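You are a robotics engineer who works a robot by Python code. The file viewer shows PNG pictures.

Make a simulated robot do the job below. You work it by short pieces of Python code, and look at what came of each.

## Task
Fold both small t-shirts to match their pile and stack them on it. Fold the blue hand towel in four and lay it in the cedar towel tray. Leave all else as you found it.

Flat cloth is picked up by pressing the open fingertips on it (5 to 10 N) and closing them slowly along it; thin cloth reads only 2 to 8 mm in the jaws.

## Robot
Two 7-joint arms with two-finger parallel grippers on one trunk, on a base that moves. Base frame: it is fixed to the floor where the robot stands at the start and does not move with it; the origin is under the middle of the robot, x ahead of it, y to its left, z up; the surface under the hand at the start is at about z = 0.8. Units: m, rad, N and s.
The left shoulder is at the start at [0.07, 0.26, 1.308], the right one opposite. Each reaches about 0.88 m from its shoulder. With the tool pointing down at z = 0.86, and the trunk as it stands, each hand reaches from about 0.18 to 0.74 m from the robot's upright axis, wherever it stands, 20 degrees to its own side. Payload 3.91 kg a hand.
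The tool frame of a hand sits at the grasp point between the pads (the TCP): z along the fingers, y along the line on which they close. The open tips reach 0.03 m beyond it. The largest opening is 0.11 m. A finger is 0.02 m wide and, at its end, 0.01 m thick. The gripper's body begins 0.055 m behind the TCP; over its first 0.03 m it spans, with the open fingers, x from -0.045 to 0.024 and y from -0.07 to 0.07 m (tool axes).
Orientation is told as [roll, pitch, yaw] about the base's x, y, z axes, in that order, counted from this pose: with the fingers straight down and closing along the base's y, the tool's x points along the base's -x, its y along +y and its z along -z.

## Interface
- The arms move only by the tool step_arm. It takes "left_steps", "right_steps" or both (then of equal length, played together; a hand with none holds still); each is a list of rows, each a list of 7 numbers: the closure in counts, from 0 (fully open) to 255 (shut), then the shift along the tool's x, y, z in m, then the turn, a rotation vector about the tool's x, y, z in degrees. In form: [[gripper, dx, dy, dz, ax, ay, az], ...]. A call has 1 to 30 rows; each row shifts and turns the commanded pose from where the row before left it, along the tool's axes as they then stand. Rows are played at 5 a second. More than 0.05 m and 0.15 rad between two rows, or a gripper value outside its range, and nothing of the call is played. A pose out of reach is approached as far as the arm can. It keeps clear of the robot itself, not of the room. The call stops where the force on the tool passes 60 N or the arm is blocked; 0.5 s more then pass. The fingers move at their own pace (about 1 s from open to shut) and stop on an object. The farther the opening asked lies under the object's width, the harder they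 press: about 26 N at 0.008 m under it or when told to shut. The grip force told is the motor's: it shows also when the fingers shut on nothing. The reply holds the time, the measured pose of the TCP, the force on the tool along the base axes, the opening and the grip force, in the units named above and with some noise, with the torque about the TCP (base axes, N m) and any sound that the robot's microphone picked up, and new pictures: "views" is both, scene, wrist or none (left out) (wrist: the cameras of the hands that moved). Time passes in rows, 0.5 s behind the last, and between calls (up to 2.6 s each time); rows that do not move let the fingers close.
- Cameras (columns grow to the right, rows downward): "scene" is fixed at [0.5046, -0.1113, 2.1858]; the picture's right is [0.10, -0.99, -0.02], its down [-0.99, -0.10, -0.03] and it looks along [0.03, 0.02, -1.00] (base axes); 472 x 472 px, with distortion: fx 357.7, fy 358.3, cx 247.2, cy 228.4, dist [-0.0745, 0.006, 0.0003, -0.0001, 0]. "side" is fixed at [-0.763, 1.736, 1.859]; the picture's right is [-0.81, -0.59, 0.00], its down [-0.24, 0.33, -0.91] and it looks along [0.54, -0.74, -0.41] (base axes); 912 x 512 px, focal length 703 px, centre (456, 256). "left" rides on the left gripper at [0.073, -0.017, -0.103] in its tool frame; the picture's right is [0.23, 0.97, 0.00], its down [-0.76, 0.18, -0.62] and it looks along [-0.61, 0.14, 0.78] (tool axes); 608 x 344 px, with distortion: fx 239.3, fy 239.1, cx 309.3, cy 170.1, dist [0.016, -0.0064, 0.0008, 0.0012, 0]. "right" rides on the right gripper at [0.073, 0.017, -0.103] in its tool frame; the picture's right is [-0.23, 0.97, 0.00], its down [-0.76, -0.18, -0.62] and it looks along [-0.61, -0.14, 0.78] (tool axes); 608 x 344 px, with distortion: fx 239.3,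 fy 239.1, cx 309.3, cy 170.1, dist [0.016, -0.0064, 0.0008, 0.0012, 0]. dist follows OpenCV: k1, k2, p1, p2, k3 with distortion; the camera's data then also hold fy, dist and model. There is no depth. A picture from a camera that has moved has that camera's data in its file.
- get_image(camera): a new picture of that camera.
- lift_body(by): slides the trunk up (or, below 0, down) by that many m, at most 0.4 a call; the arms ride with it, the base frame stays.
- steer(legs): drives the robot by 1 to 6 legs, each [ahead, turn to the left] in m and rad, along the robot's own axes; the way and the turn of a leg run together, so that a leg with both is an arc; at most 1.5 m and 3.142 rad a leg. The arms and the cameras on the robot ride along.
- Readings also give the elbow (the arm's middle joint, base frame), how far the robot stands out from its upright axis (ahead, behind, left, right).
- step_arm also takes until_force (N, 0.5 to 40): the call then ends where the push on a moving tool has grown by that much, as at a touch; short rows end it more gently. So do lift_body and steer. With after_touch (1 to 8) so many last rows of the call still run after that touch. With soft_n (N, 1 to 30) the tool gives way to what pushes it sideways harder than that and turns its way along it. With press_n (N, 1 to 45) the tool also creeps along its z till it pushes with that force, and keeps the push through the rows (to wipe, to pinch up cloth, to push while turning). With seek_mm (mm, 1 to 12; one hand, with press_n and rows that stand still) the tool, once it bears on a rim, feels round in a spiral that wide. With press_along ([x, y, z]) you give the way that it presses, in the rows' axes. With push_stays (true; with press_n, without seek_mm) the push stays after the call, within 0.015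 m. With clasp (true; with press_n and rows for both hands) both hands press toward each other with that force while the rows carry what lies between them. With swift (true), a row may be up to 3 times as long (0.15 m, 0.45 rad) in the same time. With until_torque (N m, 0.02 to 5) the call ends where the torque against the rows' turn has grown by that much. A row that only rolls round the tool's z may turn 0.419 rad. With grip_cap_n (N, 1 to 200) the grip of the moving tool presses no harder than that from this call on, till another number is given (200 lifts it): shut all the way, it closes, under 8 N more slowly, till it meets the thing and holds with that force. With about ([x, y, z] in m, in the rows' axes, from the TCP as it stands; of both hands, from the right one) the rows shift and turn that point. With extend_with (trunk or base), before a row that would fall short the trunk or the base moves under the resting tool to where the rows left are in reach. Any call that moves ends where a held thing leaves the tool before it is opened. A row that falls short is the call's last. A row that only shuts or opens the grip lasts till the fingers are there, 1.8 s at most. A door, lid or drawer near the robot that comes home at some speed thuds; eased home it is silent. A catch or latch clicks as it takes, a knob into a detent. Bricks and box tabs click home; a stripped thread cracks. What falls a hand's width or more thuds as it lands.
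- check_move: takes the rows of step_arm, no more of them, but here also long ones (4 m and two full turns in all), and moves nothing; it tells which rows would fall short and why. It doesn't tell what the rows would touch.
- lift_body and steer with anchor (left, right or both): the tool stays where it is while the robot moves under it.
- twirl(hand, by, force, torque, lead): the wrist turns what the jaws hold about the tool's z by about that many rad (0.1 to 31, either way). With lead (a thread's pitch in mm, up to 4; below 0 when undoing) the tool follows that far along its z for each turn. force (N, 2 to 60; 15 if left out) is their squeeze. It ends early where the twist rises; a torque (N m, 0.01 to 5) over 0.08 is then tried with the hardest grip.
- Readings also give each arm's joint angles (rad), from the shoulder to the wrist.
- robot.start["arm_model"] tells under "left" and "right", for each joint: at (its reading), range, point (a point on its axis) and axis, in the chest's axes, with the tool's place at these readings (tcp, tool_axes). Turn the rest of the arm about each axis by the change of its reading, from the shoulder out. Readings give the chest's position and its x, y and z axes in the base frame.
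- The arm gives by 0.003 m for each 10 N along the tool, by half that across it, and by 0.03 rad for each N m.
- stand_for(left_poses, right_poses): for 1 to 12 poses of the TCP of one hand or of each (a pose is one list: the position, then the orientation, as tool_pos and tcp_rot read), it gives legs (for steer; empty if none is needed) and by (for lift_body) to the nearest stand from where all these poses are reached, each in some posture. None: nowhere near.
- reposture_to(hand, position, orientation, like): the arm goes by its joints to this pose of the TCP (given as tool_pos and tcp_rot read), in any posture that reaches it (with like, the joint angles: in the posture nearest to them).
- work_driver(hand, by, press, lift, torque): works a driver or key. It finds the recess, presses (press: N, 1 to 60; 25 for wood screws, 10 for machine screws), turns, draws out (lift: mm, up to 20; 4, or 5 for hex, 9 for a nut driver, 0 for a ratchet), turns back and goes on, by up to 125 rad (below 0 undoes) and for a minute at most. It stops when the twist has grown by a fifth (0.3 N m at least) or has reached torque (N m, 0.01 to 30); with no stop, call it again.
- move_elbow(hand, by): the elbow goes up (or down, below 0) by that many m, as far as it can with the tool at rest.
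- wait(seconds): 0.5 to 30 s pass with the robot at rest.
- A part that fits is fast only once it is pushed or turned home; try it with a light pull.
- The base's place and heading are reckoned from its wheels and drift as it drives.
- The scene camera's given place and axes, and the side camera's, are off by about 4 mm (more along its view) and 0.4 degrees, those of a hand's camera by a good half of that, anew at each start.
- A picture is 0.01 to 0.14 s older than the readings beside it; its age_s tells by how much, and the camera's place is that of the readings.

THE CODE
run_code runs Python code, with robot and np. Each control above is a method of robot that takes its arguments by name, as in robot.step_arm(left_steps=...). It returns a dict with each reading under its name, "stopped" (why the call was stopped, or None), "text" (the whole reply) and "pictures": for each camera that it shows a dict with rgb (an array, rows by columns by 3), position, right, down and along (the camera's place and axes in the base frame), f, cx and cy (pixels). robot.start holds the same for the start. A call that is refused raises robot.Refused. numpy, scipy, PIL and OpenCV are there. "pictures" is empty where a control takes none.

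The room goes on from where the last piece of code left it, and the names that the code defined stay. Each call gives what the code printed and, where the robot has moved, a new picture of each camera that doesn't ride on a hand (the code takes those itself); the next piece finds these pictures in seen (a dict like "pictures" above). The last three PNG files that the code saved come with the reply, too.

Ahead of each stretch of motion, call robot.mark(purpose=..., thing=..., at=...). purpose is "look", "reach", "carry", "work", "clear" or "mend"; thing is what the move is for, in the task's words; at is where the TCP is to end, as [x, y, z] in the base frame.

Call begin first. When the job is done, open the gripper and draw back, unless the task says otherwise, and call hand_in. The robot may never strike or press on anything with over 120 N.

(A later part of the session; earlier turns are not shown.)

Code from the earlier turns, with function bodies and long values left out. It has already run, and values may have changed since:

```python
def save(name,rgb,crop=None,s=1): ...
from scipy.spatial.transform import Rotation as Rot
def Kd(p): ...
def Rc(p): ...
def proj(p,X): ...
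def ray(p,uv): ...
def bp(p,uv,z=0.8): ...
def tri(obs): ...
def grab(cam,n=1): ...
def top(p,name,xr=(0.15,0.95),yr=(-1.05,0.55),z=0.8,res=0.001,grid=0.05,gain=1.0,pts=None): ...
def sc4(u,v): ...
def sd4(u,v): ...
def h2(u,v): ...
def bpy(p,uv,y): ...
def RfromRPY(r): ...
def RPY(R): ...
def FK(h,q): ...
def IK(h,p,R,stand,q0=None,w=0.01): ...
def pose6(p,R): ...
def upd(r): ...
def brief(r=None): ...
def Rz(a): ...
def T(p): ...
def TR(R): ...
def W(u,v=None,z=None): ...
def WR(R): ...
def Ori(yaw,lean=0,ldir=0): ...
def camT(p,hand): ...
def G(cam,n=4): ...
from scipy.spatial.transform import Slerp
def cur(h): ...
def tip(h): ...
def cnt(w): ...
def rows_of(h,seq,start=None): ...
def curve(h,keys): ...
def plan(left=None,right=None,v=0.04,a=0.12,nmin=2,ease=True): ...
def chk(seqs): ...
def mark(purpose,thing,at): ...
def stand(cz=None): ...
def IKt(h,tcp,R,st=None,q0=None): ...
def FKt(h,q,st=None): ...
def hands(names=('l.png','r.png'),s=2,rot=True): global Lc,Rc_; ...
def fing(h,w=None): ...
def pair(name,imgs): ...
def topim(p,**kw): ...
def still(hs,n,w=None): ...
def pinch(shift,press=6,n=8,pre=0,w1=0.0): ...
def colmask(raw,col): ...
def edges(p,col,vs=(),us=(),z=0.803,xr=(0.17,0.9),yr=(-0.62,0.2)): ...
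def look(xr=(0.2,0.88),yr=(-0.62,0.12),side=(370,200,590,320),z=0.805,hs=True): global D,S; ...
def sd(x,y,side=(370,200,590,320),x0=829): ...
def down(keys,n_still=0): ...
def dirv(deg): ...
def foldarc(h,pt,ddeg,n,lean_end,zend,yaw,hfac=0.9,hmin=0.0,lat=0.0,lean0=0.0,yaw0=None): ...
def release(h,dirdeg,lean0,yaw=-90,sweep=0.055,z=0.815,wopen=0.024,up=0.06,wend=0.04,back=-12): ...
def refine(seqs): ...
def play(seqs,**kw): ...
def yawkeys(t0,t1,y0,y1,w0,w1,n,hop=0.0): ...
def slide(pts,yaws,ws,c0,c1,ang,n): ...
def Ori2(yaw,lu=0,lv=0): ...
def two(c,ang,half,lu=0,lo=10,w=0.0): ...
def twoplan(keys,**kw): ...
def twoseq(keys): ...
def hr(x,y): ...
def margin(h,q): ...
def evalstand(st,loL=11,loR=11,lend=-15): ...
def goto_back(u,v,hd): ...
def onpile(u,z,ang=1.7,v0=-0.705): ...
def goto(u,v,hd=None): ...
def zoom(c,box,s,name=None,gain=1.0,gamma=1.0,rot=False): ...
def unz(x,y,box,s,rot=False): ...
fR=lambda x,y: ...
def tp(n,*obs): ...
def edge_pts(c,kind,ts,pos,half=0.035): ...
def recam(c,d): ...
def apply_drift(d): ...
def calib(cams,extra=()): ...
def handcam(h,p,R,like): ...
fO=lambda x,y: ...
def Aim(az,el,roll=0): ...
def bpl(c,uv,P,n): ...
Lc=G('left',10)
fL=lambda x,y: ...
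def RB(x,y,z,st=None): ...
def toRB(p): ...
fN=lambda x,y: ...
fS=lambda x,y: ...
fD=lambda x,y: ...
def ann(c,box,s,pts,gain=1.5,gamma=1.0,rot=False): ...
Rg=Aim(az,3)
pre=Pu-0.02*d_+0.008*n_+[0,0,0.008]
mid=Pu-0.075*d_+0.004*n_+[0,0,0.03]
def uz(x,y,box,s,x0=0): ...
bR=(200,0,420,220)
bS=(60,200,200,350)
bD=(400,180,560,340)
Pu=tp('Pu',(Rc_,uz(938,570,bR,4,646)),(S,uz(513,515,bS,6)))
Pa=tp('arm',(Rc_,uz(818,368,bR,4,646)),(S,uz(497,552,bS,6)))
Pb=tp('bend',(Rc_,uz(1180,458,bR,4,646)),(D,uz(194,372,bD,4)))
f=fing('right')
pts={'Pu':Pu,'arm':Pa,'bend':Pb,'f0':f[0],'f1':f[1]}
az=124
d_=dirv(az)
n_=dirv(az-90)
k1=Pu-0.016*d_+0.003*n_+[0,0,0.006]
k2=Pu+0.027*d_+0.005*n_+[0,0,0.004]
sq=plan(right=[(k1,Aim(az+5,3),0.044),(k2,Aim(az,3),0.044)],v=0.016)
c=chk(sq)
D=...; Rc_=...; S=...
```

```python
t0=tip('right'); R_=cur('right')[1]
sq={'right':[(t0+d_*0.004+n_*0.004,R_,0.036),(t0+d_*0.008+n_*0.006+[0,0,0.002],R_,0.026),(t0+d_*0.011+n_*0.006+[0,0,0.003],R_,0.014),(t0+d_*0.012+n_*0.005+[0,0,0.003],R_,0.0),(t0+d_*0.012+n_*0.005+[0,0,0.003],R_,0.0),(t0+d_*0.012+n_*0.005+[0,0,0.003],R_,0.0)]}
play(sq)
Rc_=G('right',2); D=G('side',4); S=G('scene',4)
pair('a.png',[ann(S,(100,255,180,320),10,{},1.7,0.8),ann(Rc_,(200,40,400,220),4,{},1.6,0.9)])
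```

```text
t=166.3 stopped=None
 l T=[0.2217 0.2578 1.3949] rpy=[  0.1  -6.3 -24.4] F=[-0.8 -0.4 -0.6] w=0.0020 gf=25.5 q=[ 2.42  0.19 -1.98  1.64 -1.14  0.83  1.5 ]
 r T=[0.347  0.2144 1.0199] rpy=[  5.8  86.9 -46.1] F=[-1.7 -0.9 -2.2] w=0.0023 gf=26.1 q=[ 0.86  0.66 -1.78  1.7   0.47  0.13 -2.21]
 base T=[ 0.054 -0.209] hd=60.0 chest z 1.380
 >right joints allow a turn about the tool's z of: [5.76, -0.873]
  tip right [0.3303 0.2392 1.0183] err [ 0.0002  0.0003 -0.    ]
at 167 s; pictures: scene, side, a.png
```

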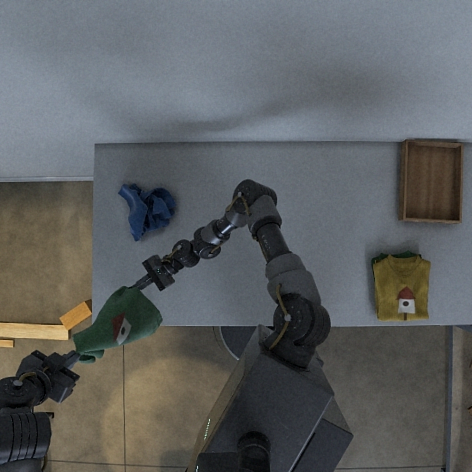

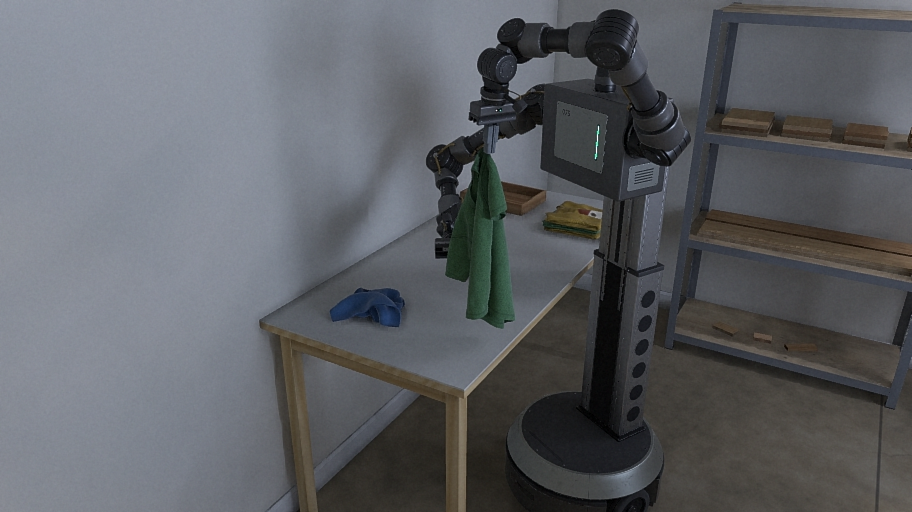

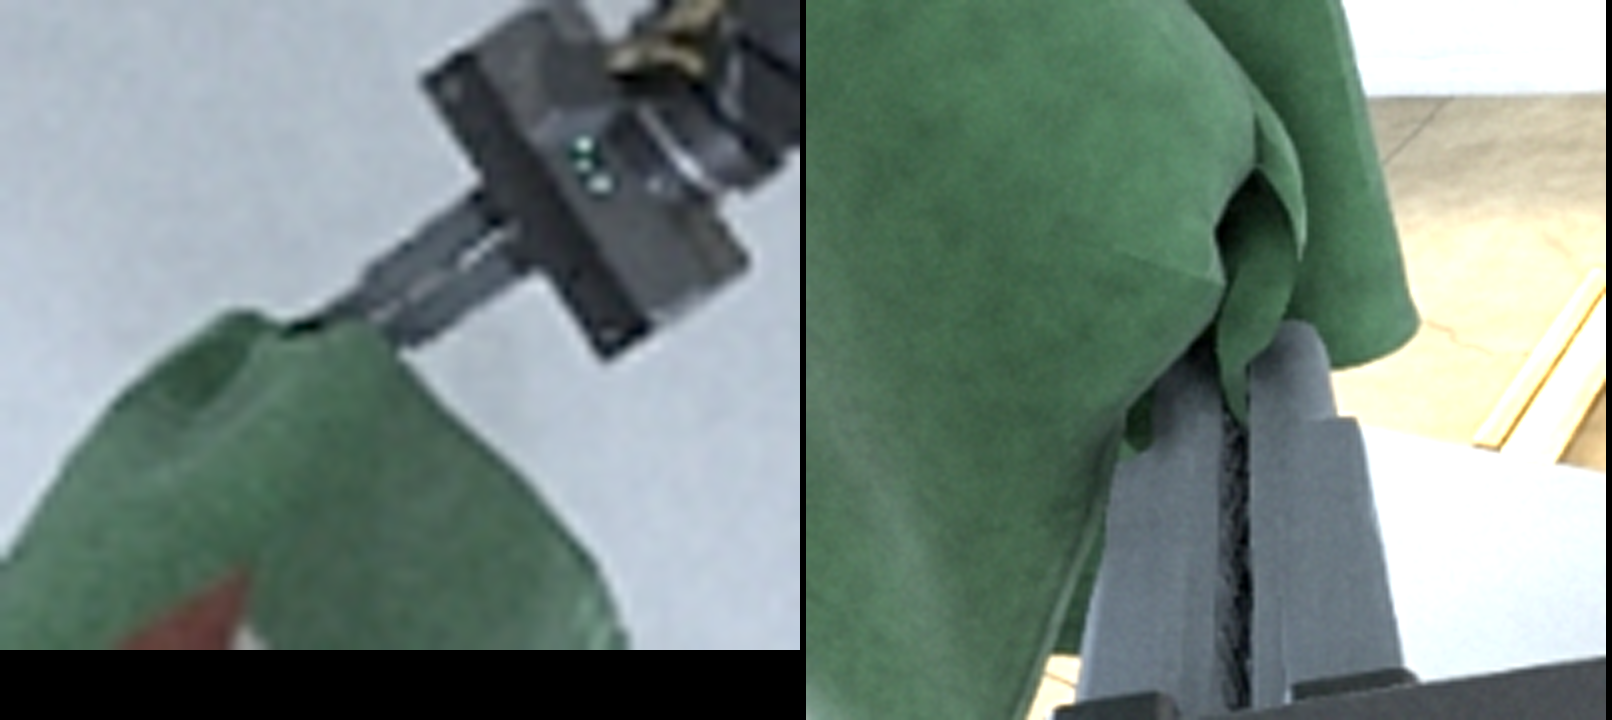

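```python
def virt(seqs,st):
    """poses meant for stand st -> same poses relative to the robot as it stands now"""
    s0=stand(); Rg=Rz(np.radians(s0[2]-st[2])); out={}
    for h,s in seqs.items():
        out[h]=[(Rg@(np.array(t)-[st[0],st[1],0])+[s0[0],s0[1],0],Rg@R,w) for t,R,w in s]
    return out
def arc(t0,line,ddeg,n,lean_end,zend,yaw,hfac=0.9):
    t0=np.array(t0,float); e=dirv(ddeg); d=(np.r_[line,0]-t0)@e; out=[]
    for i in range(0,n+1):
        s=i/n; ph=np.pi*s; x=-np.cos(ph); t=t0+e*d*(1+x); t[2]=t0[2]+hfac*d*max(0,1-abs(x)**1.6)**0.9+(zend-t0[2])*(x+1)/2
        out.append((t,Ori(yaw,lean_end*np.clip((s-0.2)/0.75,0,1),ddeg),0.0))
    return out
def quiet(seqs):
    rw={h:rows_of(h,s) for h,s in seqs.items()}
    return robot.check_move(**{h+'_steps':x for h,x in rw.items()})['text']
for st in [(0.08,0,0),(0.08,-0.06,10),(0.08,-0.1,20)]:
  for le in (35,20):
    L=arc((0.39,0.21,0.805),(0.4,0.097),-90,5,le,0.822,-180); R=arc((0.71,0.135,0.805),(0.7,0.097),-90,5,le,0.822,-180)
    L=[(np.array([0.45,0.2,1.1]),Ori(-150),0)]+L; R=[(np.array([0.6,-0.1,1.0]),Ori(-180),0)]+R
    print(st,le,quiet(virt({'left':L,'right':R},st))[:420],'\n')
```

```text
(0.08, 0, 0) 35 left hand would fall short: row 6, 7 (row 6: joint 2, 5 at its end (1 is at the shoulder); short by 0.025 m and 0.052 rad; no clear posture reaches the last pose from here; it does with the tool turned by [0.07, -0.227, -0.105] rad about the base axes; with extend_with the robot looks for a place from which the rows are in reach)
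right hand would fall short: row 2, 3, 4, 5, 6, 7 (row 2: joint 2, 3 at its end (1 is at 

(0.08, 0, 0) 20 left hand would fall short: row 7 (row 7: the arm would meet the robot's body; short by 0.02 m and 0.035 rad; the last pose is in reach with the trunk moved by -0.2 m; with extend_with the robot looks for a place from which the rows are in reach)
right hand would fall short: row 2, 3, 4, 5, 6, 7 (row 2: joint 2, 3 at its end (1 is at the shoulder); short by 0.134 m and 0.0 rad; the last pose is in reach with the trun 

(0.08, -0.06, 10) 35 left hand would fall short: row 6, 7 (row 6: joint 2, 5 at its end (1 is at the shoulder); short by 0.026 m and 0.052 rad; no clear posture reaches the last pose from here; it does with the tool turned by [0.017, -0.244, -0.105] rad about the base axes; with extend_with the robot looks for a place from which the rows are in reach)
right hand would fall short: row 2, 3, 4, 5 (row 2: joint 2, 3 at its end (1 is at the  

(0.08, -0.06, 10) 20 left hand would fall short: row 7 (row 7: the arm would meet the robot's body; short by 0.02 m and 0.035 rad; another posture of the arm reaches the last pose; with extend_with the robot looks for a place from which the rows are in reach)
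right hand would fall short: row 2, 3, 4, 5, 6 (row 2: joint 2, 3 at its end (1 is at the shoulder); short by 0.111 m and 0.0 rad; another posture of the arm reaches the last pose;  

(0.08, -0.1, 20) 35 left hand would fall short: row 6, 7 (row 6: joint 2, 5 at its end (1 is at the shoulder); short by 0.038 m and 0.087 rad; no clear posture reaches the last pose from here; it does with the tool turned by [0.157, -0.157, -0.157] rad about the base axes; with extend_with the robot looks for a place from which the rows are in reach)
right hand would fall short: row 2, 3, 4 (row 2: joint 3 at its end (1 is at the should 

(0.08, -0.1, 20) 20 left hand would fall short: row 7 (row 7: the arm would meet the robot's body; short by 0.03 m and 0.052 rad; another posture of the arm reaches the last pose; with extend_with the robot looks for a place from which the rows are in reach)
right hand would fall short: row 2, 3, 4, 5 (row 2: joint 3 at its end (1 is at the shoulder); short by 0.089 m and 0.0 rad; another posture of the arm reaches the last pose; with e
at 169 s; pictures: scene, side
```

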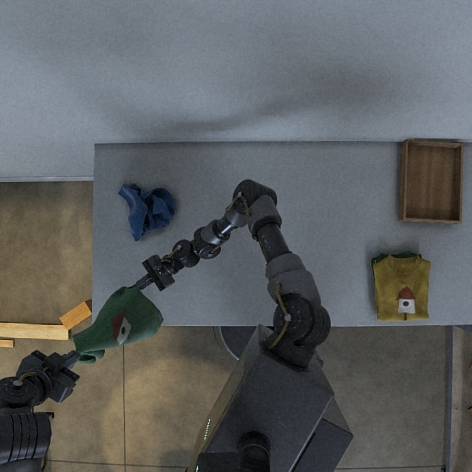

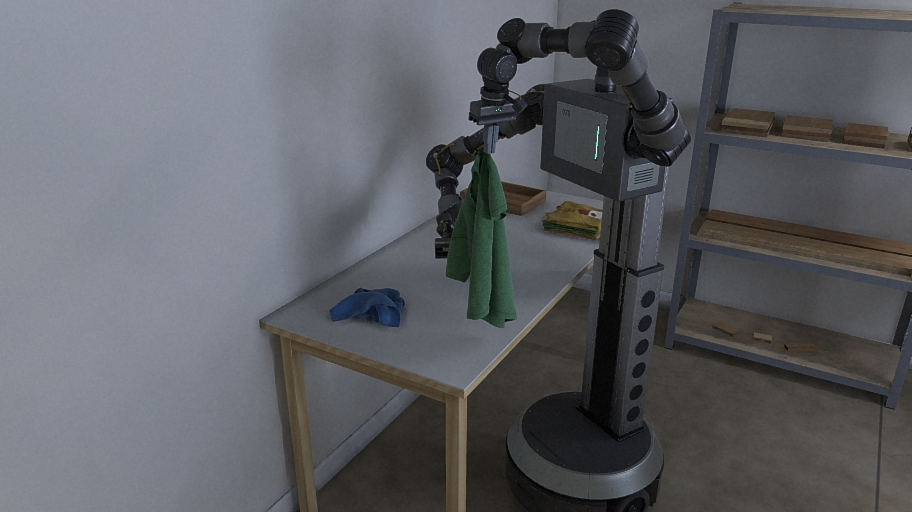

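```python
hd=stand()[2]
L0,R0_=tip('left'),tip('right'); L1=RB(0.49,0.17,1.32); R1=RB(0.49,-0.172,1.285)
def spreadkeys(L0,R0_,L1,R1,OL,OR,n=6,bulge=0.0):
    a0,a1=R0_-L0,R1-L1; l0,l1=np.linalg.norm(a0),np.linalg.norm(a1); om=np.arccos(a0@a1/l0/l1)
    sl=Slerp([0,1],Rot.from_matrix(np.array([cur('left')[1],OL]))); sr=Slerp([0,1],Rot.from_matrix(np.array([cur('right')[1],OR])))
    KL,KR=[],[]
    for i in range(1,n+1):
        s=i/n; e=(np.sin((1-s)*om)*a0/l0+np.sin(s*om)*a1/l1)/np.sin(om); l=l0+(l1-l0)*min(1,s*2)
        pl=L0+(L1-L0)*s**1.6
        KL.append((pl,sl(s).as_matrix(),0.0)); KR.append((pl+e*l,sr(s).as_matrix(),0.0))
    return KL,KR
KL,KR=spreadkeys(L0,R0_,L1,R1,Aim(hd-90,78,180),Aim(hd+88,30))
print([toRB(k[0]).round(3) for k in KR])
sq=plan(left=KL,right=KR,v=0.035)
c=chk(sq)
if 'every row' in c['text']:
    mark('work','green t-shirt',R1); play(sq)
    D=G('side',4); S=G('scene',4); hands()
    pair('a.png',[ann(D,(380,100,600,340),4,{},1.6),ann(S,(40,220,280,430),4,{},1.4,0.9)])
```

```text
[array([ 0.521, -0.088,  1.048]), array([ 0.516, -0.132,  1.086]), array([ 0.51 , -0.161,  1.131]), array([ 0.504, -0.18 ,  1.178]), array([ 0.497, -0.184,  1.23 ]), array([ 0.49 , -0.172,  1.285])]
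12 rows; check: every row is in reach
t=171.7 stopped=None
 l T=[0.1325 0.3059 1.3501] rpy=[  0.  -11.6 -24.5] F=[-0.3 -0.7  0.2] w=0.0020 gf=25.3 q=[ 2.38  0.5  -2.04  1.86 -1.09  0.7   1.42]
 r T=[0.4611 0.1276 1.2993] rpy=[  0.   60.  -26.4] F=[-1.1 -0.1 -3.1] w=0.0023 gf=26.3 q=[ 1.83  1.07 -1.73  1.99 -0.55  0.6  -1.78]
 base T=[ 0.054 -0.209] hd=60.0 chest z 1.380
 >left joints allow a turn about the tool's z of: [4.538, -1.571]
 >right joints allow a turn about the tool's z of: [4.712, -1.222]
  tip left [0.1378 0.303  1.3207] err [ 0.0008 -0.0003  0.0007]
  tip right [0.4387 0.1408 1.2843] err [ 0.0008  0.     -0.0007]
at 172 s; pictures: scene, side, l.png, r.png, a.png
```

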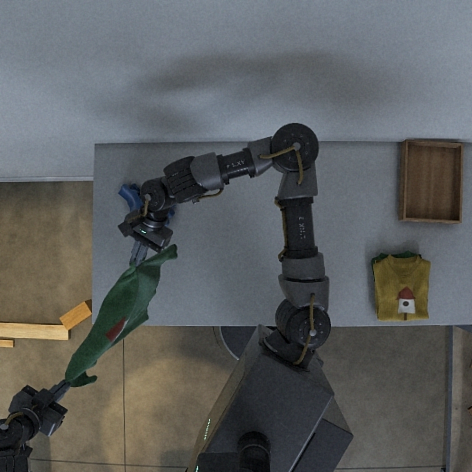

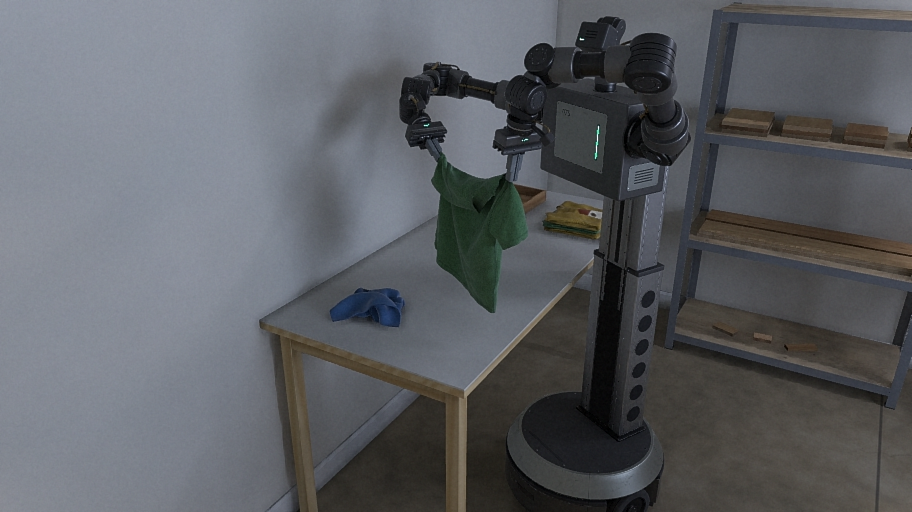

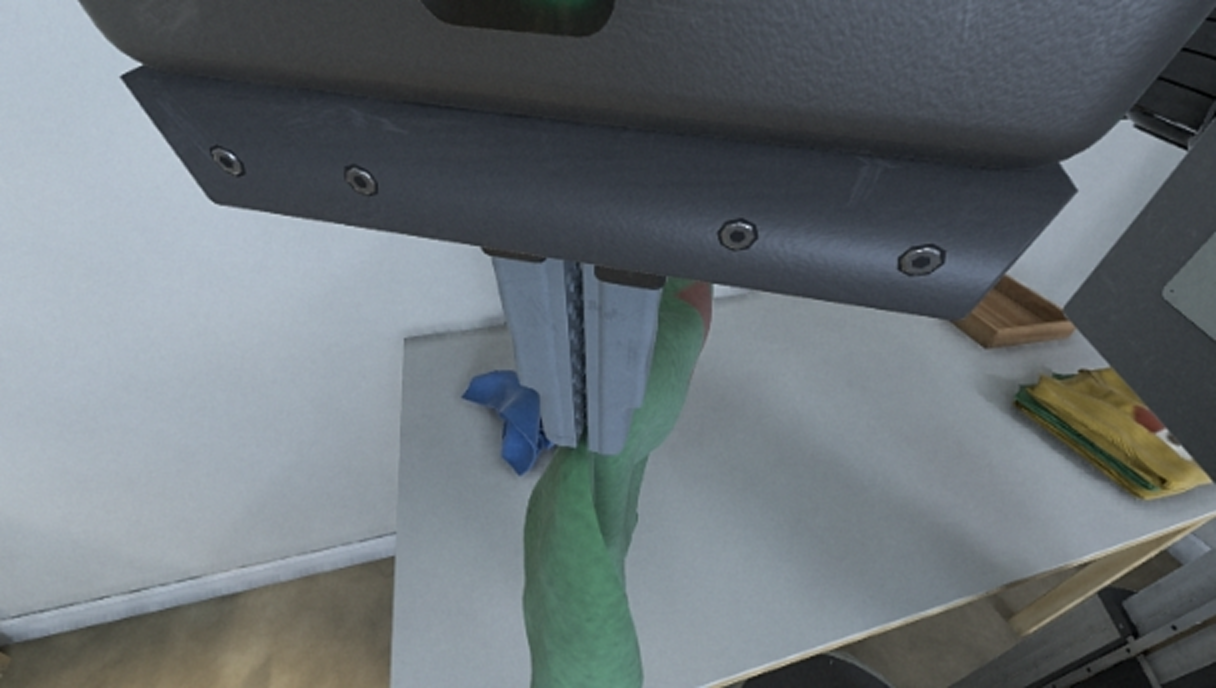

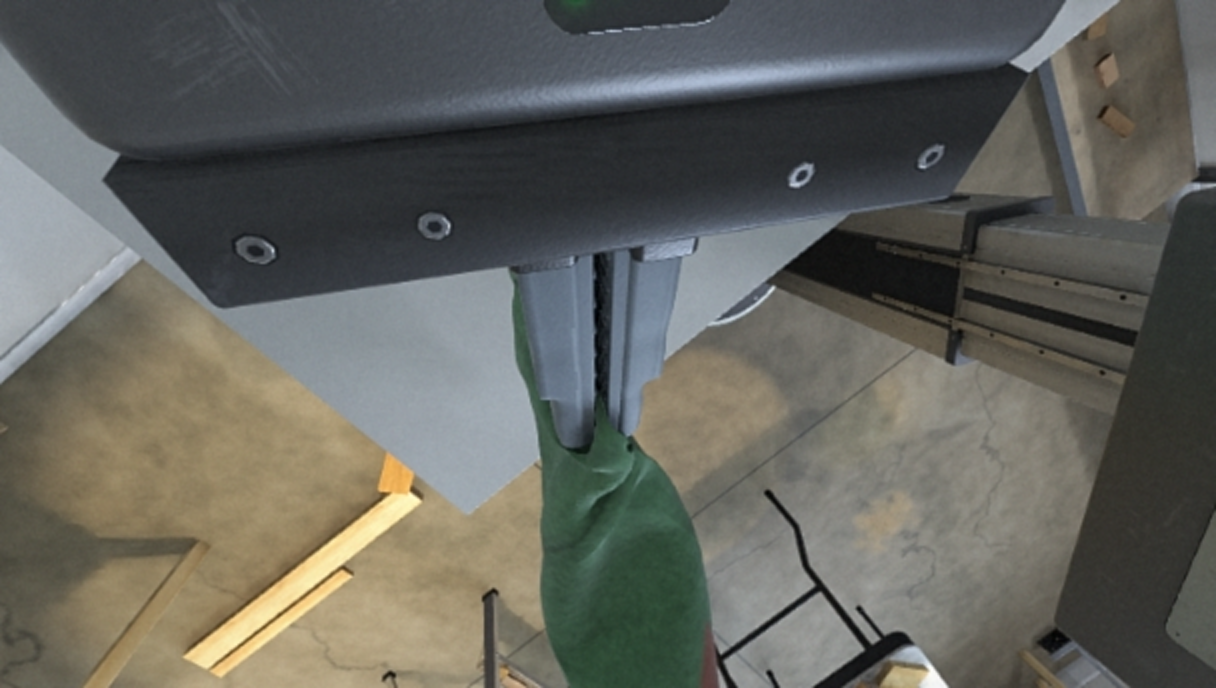

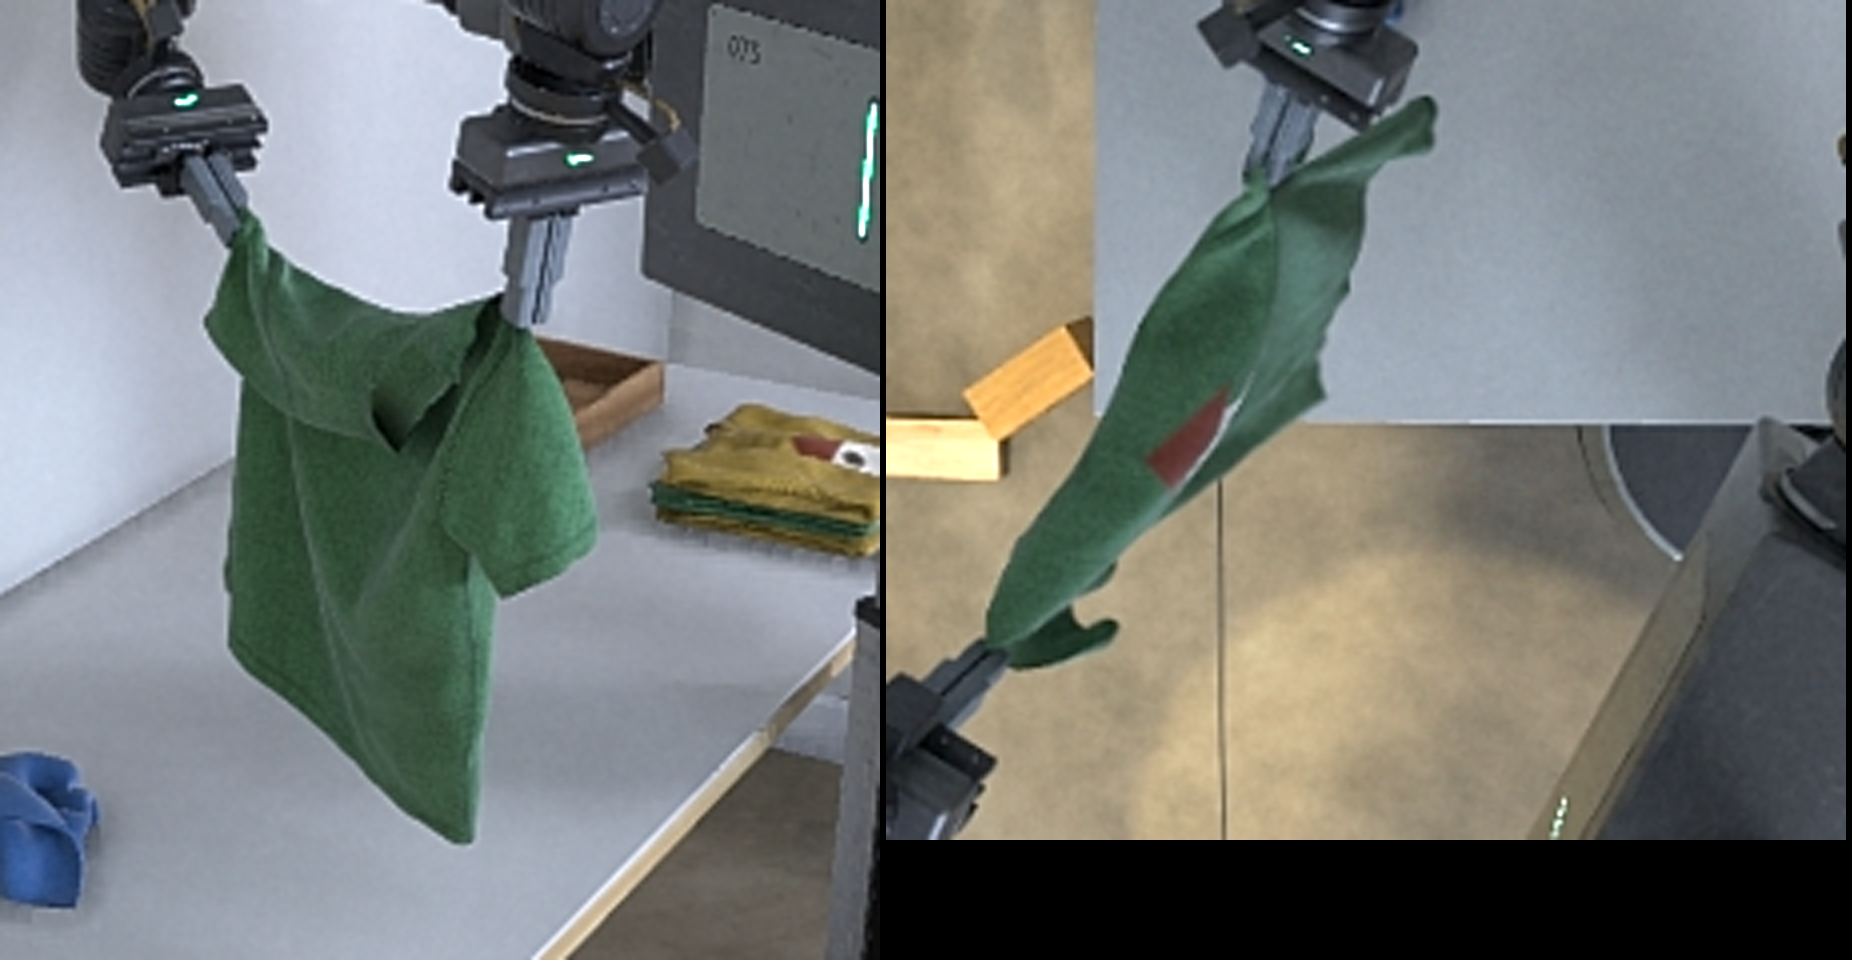

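```python
brief()
def laykeys(vs=-0.01,uL=0.665,uR=0.355,leanL=25,leanR=5,Lh=0.40,dR=0.14):
    """shirt upright, L at the shoulder, R dR lower; laid toward +v"""
    KL,KR=[],[]
    for s,(dv,z) in enumerate([(-0.38,Lh+0.04),(-0.365,Lh-0.02),(-0.30,Lh-0.085),(-0.21,Lh-0.17),(-0.12,Lh-0.26),(-0.05,0.065),(0.0,0.018)]):
        pl=np.array([uL,vs+dv,0.8+z]); zr=max(z-dR,0.0)
        # R trails L by dR along the cloth
        if z>0.2: pr=np.array([uR,vs+dv-0.012*s,0.8+z-dR+0.002*s])
        elif z>0.1: pr=np.array([uR,vs+dv-0.095,0.8+0.04])
        elif z>0.05: pr=np.array([uR,vs+dv-0.133,0.8+0.025])
        else: pr=np.array([uR,vs+dv-dR,0.8+0.02])
        f=min(1,s/5)
        KL.append((pl,Ori2(-180,0,15+(leanL-15)*f),0.0)); KR.append((pr,Ori2(-180,-8+8*f,-10+(leanR+10)*f),0.0))
    return KL,KR
KL,KR=laykeys()
for a,b in zip(KL,KR): print(a[0].round(3),b[0].round(3),np.linalg.norm(a[0]-b[0]).round(3))
for st in [(0.10,-0.18,0),(0.10,-0.15,-10),(0.09,-0.12,-15),(0.11,-0.2,-8)]:
    mL=(RB(0.56,0.03,1.29,st),Rz(np.radians(st[2]))@Ori2(-135,0,12),0); mR=(RB(0.36,-0.22,1.19,st),Rz(np.radians(st[2]))@Aim(45,58),0)
    print(st,quiet(virt({'left':[mL]+KL,'right':[mR]+KR},st))[:700],'\n')
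```

```text
t=171.7 stopped=None
 l T=[0.1325 0.3059 1.3501] rpy=[  0.  -11.6 -24.5] F=[-0.3 -0.7  0.2] w=0.0020 gf=25.3 q=[ 2.38  0.5  -2.04  1.86 -1.09  0.7   1.42]
 r T=[0.4611 0.1276 1.2993] rpy=[  0.   60.  -26.4] F=[-1.1 -0.1 -3.1] w=0.0023 gf=26.3 q=[ 1.83  1.07 -1.73  1.99 -0.55  0.6  -1.78]
 base T=[ 0.054 -0.209] hd=60.0 chest z 1.380
 >left joints allow a turn about the tool's z of: [4.538, -1.571]
 >right joints allow a turn about the tool's z of: [4.712, -1.222]
[ 0.665 -0.39   1.24 ] [ 0.355 -0.39   1.1  ] 0.34
[ 0.665 -0.375  1.18 ] [ 0.355 -0.387  1.042] 0.34
[ 0.665 -0.31   1.115] [ 0.355 -0.334  0.979] 0.339
[ 0.665 -0.22   1.03 ] [ 0.355 -0.256  0.896] 0.34
[ 0.665 -0.13   0.94 ] [ 0.355 -0.225  0.84 ] 0.339
[ 0.665 -0.06   0.865] [ 0.355 -0.193  0.825] 0.34
[ 0.665 -0.01   0.818] [ 0.355 -0.15   0.82 ] 0.34
(0.1, -0.18, 0) left hand would fall short: row 2, 3 (row 2: the arm would meet the robot's body; short by 0.053 m and 0.175 rad; another posture of the arm reaches the last pose; with extend_with the robot looks for a place from which the rows are in reach)
right hand would fall short: row 1, 2, 3, 4, 5, 6, 7, 8 (row 1: joint 4 at its end (1 is at the shoulder); short by 0.062 m and 0.332 rad; another posture of the arm reaches the last pose; with extend_with the robot looks for a place from which the rows are in reach) 

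(0.1, -0.15, -10) right hand would fall short: row 1, 2, 3, 4, 5, 6, 7, 8 (row 1: joint 4 at its end (1 is at the shoulder); short by 0.062 m and 0.332 rad; another posture of the arm reaches the last pose; with extend_with the robot looks for a place from which the rows are in reach) 

(0.09, -0.12, -15) right hand would fall short: row 1, 2, 3, 4, 5, 6, 7, 8 (row 1: joint 4 at its end (1 is at the shoulder); short by 0.062 m and 0.332 rad; another posture of the arm reaches the last pose; with extend_with the robot looks for a place from which the rows are in reach) 

(0.11, -0.2, -8) right hand would fall short: row 1, 2, 3, 4, 5, 6, 7, 8 (row 1: joint 4 at its end (1 is at the shoulder); short by 0.062 m and 0.332 rad; the last pose is in reach with the trunk moved by -0.5 m; with extend_with the robot looks for a place from which the rows are in reach)
at 174 s; pictures: scene, side
```

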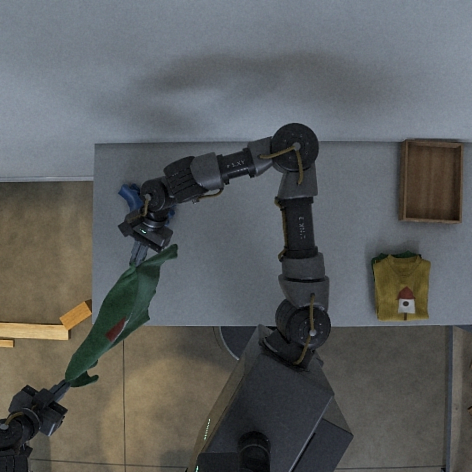

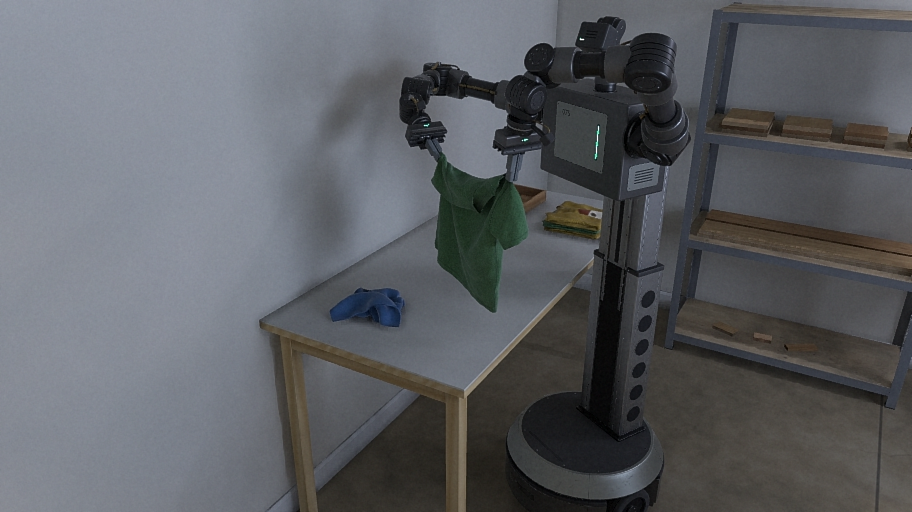

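```python
def laykeys(vs=-0.03,uL=0.665,uR=0.355,Lh=0.40,dR=0.14,oL=((-15,10),(-5,25)),oR=((0,-45),(0,-12)),yL=-180,yR=-180):
    KL,KR=[],[]
    for s,(dv,z) in enumerate([(-0.38,Lh+0.04),(-0.365,Lh-0.02),(-0.30,Lh-0.085),(-0.21,Lh-0.17),(-0.12,Lh-0.26),(-0.05,0.065),(0.0,0.018)]):
        pl=np.array([uL,vs+dv,0.8+z])
        if z>0.2: pr=np.array([uR,vs+dv-0.012*s,0.8+z-dR+0.002*s])
        elif z>0.1: pr=np.array([uR,vs+dv-0.095,0.8+0.04])
        elif z>0.05: pr=np.array([uR,vs+dv-0.133,0.8+0.025])
        else: pr=np.array([uR,vs+dv-dR,0.8+0.02])
        f=min(1,s/5); g=min(1,s/4)
        a=np.array(oL[0])*(1-f)+np.array(oL[1])*f; b=np.array(oR[0])*(1-g)+np.array(oR[1])*g
        KL.append((pl,Ori2(yL,*a),0.0)); KR.append((pr,Ori2(yR,*b),0.0))
    return KL,KR
s0=stand()
for hd_ in (-10,-18):
  for oR in (((0,-40),(0,-12)),((10,-30),(5,-12))):
    st=(s0[0],s0[1],hd_); KL,KR=laykeys(oR=oR)
    mL=(RB(0.60,0.07,1.29,st),Rz(np.radians(st[2]))@Ori2(-130,-6,12),0); mR=(RB(0.42,-0.19,1.19,st),Rz(np.radians(st[2]))@Ori2(-130,0,-50),0)
    print(st,oR,np.linalg.norm(mL[0]-mR[0]).round(3),quiet(virt({'left':[mL]+KL,'right':[mR]+KR},st))[:700],'\n')
```

```text
(np.float64(0.05377161759791827), np.float64(-0.20865088019869135), -10) ((0, -40), (0, -12)) 0.332 every row is in reach 

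(np.float64(0.05377161759791827), np.float64(-0.20865088019869135), -10) ((10, -30), (5, -12)) 0.332 every row is in reach 

(np.float64(0.05377161759791827), np.float64(-0.20865088019869135), -18) ((0, -40), (0, -12)) 0.332 every row is in reach 

(np.float64(0.05377161759791827), np.float64(-0.20865088019869135), -18) ((10, -30), (5, -12)) 0.332 every row is in reach
at 174 s; pictures: scene, side
```

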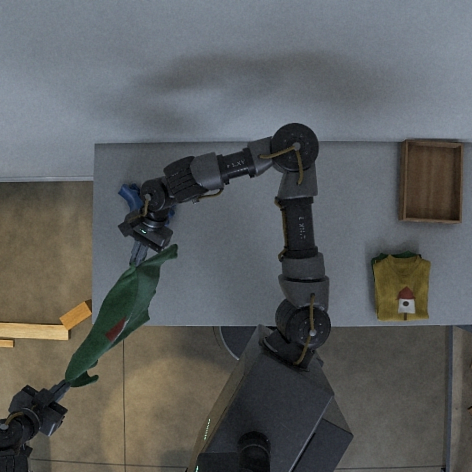

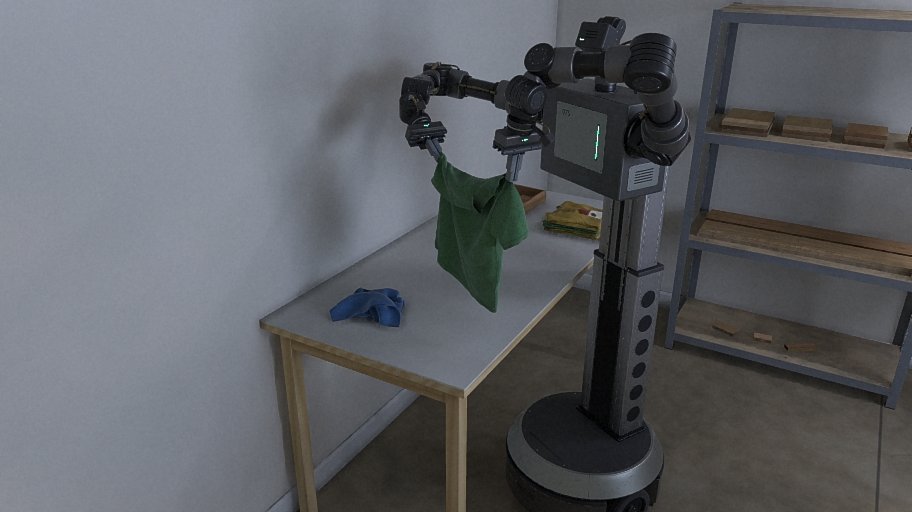

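```python
KL,KR=laykeys(oR=((5,-36),(3,-12)))
mark('carry','green t-shirt',KL[0][0])
r=upd(robot.steer(legs=[[0,float(np.radians(-12-stand()[2]))]])); brief(r)
st=stand(); Rg=Rz(np.radians(st[2]))
mL=(RB(0.58,0.09,1.30),Rg@Ori2(-128,-6,12),0); mR=(RB(0.42,-0.19,1.20),Rg@Ori2(-128,0,-50),0)
sq=plan(left=[mL,(KL[0][0]+[0,0,0.02],KL[0][1],0)],right=[mR,(KR[0][0]+[0,0,0.02],KR[0][1],0)],v=0.035)
print([round(float(np.linalg.norm(a[0]-b[0])),3) for a,b in zip(sq['left'],sq['right'])])
c=chk(sq)
if 'every row' in c['text'] and max(np.linalg.norm(a[0]-b[0]) for a,b in zip(sq['left'],sq['right']))<0.352:
    play(sq)
    D=G('side',4); S=G('scene',4); hands()
    pair('a.png',[ann(D,(380,90,600,330),4,{},1.6),ann(S,(180,120,420,360),4,{},1.4,0.9)])
```

```text
t=178.1 stopped=None
 l T=[ 0.5671 -0.1243  1.35  ] rpy=[  0.  -11.6 -96.3] F=[-1.  -0.4 -0.3] w=0.0020 gf=25.6 q=[ 2.37  0.5  -2.04  1.86 -1.09  0.7   1.43]
 r T=[ 0.4986 -0.4922  1.2995] rpy=[  0.   60.1 -98.2] F=[ 0.   1.1 -2.9] w=0.0023 gf=26.7 q=[ 1.83  1.07 -1.73  1.99 -0.55  0.61 -1.78]
 base T=[ 0.053 -0.21 ] hd=-11.8 chest z 1.380
[0.343, 0.341, 0.34, 0.339, 0.339, 0.338, 0.337, 0.334, 0.331, 0.328, 0.327, 0.328, 0.331, 0.337, 0.34]
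15 rows; check: every row is in reach
t=181.7 stopped=None
 l T=[ 0.6576 -0.4045  1.2885] rpy=[  10.3   14.8 -174.6] F=[-1.2  1.   0.1] w=0.0020 gf=25.9 q=[ 2.16 -0.29 -2.23  1.06 -0.87  0.62  0.14]
 r T=[ 0.3569 -0.4274  1.144 ] rpy=[ -36.    -4.6 -174.4] F=[ 1.2  1.  -7. ] w=0.0023 gf=25.9 q=[ 1.71  0.89 -1.86  2.4  -0.8   0.17 -0.23]
 base T=[ 0.053 -0.21 ] hd=-11.8 chest z 1.380
 >left joints allow a turn about the tool's z of: [0.873, -3.316]
 >right joints allow a turn about the tool's z of: [3.142, -2.793]
  tip left [ 0.6653 -0.4097  1.26  ] err [ 0.0003  0.0003 -0.    ]
  tip right [ 0.3545 -0.4098  1.1198] err [-0.0005  0.0002 -0.0002]
at 182 s; pictures: scene, side, l.png, r.png, a.png
```

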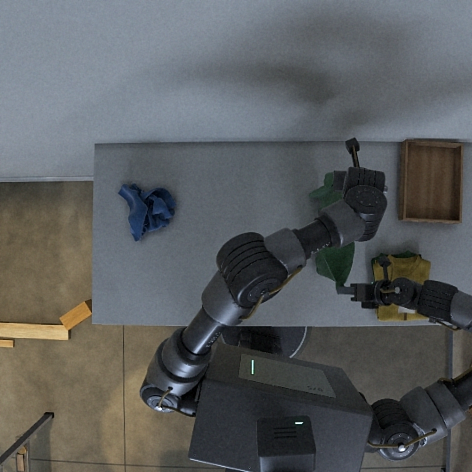

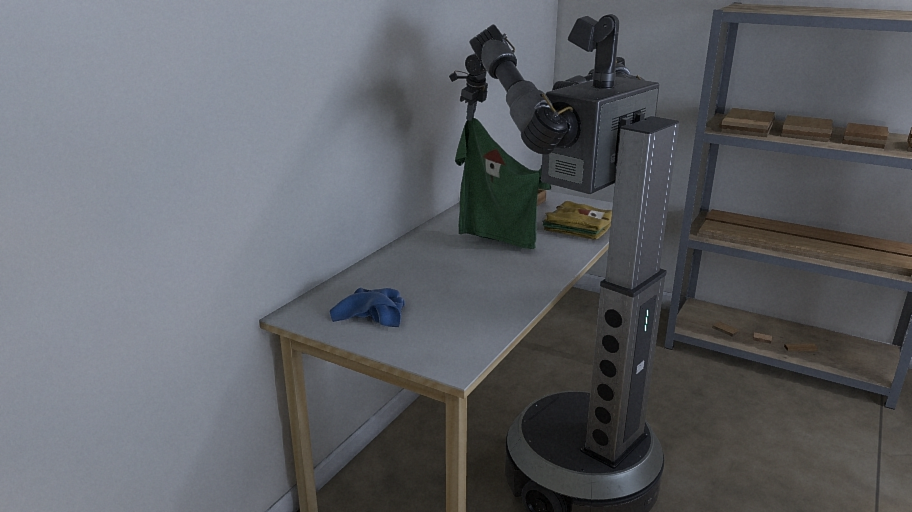

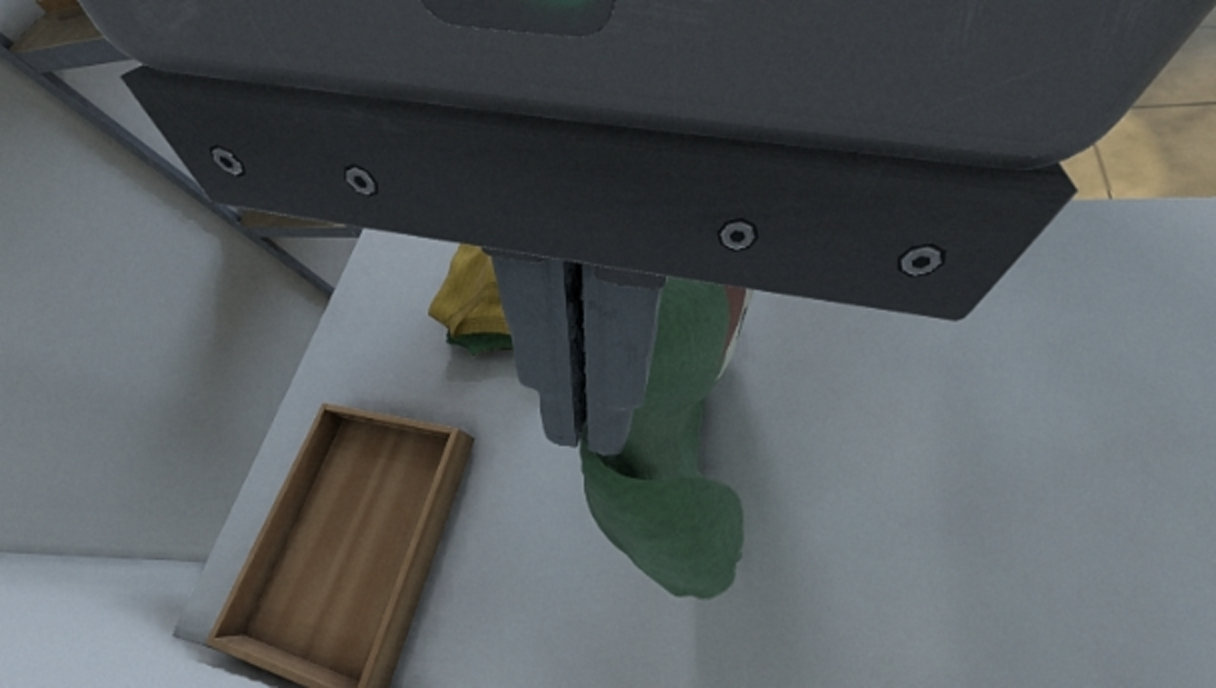

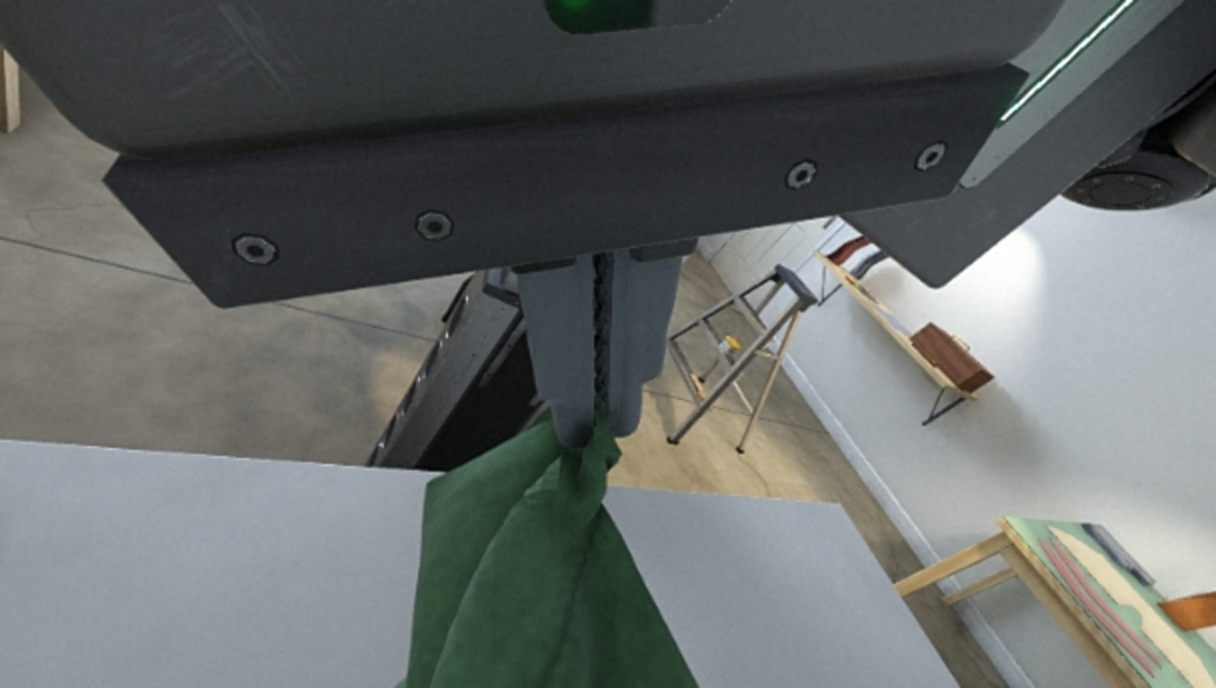

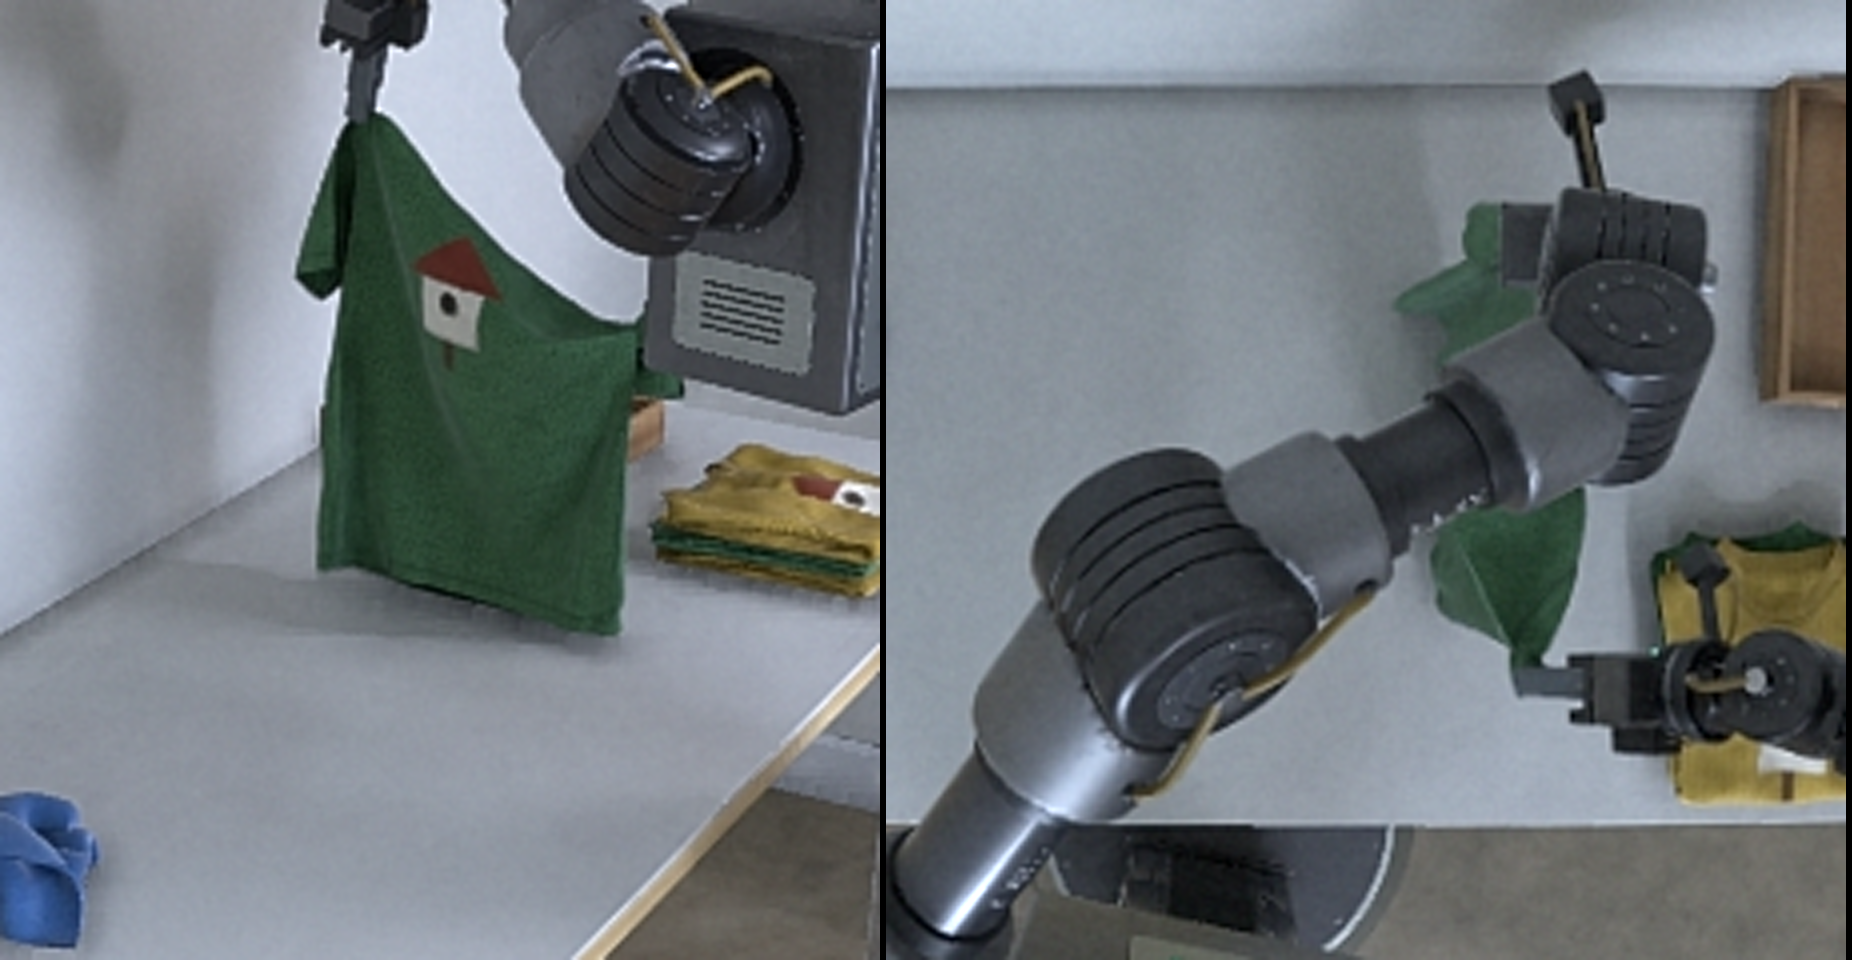

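```python
d=calib([Lc,Rc_]); 
if abs(d[2])<0.05 and np.abs(d[:2]).max()<0.03: apply_drift(d)
L0,R0_=tip('left'),tip('right'); print(L0,R0_)
v0=L0[1]
PL=[(0.672,v0+0.015,1.235),(0.682,v0+0.07,1.195),(0.688,v0+0.14,1.14),(0.69,v0+0.225,1.05),(0.688,v0+0.31,0.955),(0.675,v0+0.375,0.875),(0.66,v0+0.42,0.822)]
PR=[(0.358,v0+0.015,1.103),(0.363,v0+0.068,1.07),(0.368,v0+0.13,1.017),(0.37,v0+0.20,0.93),(0.368,v0+0.24,0.856),(0.355,v0+0.262,0.828),(0.34,v0+0.296,0.822)]
OL=[(-14,11),(-12,14),(-10,18),(-8,22),(-6,25),(-5,27),(-5,28)]
OR=[(5,-34),(5,-29),(4,-23),(3,-16),(3,-12),(3,-12),(3,-12)]
KL=[(np.array(p),Ori2(-180,*o),0) for p,o in zip(PL,OL)]; KR=[(np.array(p),Ori2(-180,*o),0) for p,o in zip(PR,OR)]
sq=plan(left=KL,right=KR,v=0.033)
ds=[round(float(np.linalg.norm(a[0]-b[0])),3) for a,b in zip(sq['left'],sq['right'])]; print(ds)
c=chk(sq)
if 'every row' in c['text'] and max(ds)<0.35:
    mark('work','green t-shirt',PL[-1]); play(sq)
    look(xr=(0.2,0.88),yr=(-0.55,0.19),side=(370,200,590,320))
```

```text
drift [ 0.0035 -0.0042] -1.56 33 12 0.0013
[ 0.65736166 -0.43182142  1.25996158] [ 0.34673894 -0.42353668  1.11980152]
[0.341, 0.341, 0.342, 0.343, 0.343, 0.343, 0.343, 0.343, 0.343, 0.343, 0.343, 0.343, 0.343, 0.343, 0.342, 0.342, 0.342, 0.343, 0.343, 0.343, 0.343]
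21 rows; check: every row is in reach
t=189.9 stopped=None
 l T=[0.6577 0.0027 0.8496] rpy=[  28.1    4.9 -173.1] F=[-1.1  0.7  0.5] w=0.0020 gf=25.7 q=[ 1.24  0.73 -2.19  1.24 -0.28  0.28 -0.71]
 r T=[ 0.3416 -0.1415  0.8519] rpy=[ -12.2   -3.3 -173.9] F=[ 1.4  1.4 -6.9] w=0.0023 gf=25.6 q=[ 1.06 -0.28 -2.04  1.45 -0.98 -0.38 -0.11]
 base T=[ 0.051 -0.216] hd=-11.8 chest z 1.380
 >left joints allow a turn about the tool's z of: [2.443, -6.283]
 >right joints allow a turn about the tool's z of: [3.491, -2.967]
  tip left [ 0.6603 -0.0113  0.8232] err [0.0003 0.0005 0.0012]
  tip right [ 0.3399 -0.1351  0.8226] err [-0.0001  0.0007  0.0006]
at 190 s; pictures: scene, side, a.png, l.png, r.png
```

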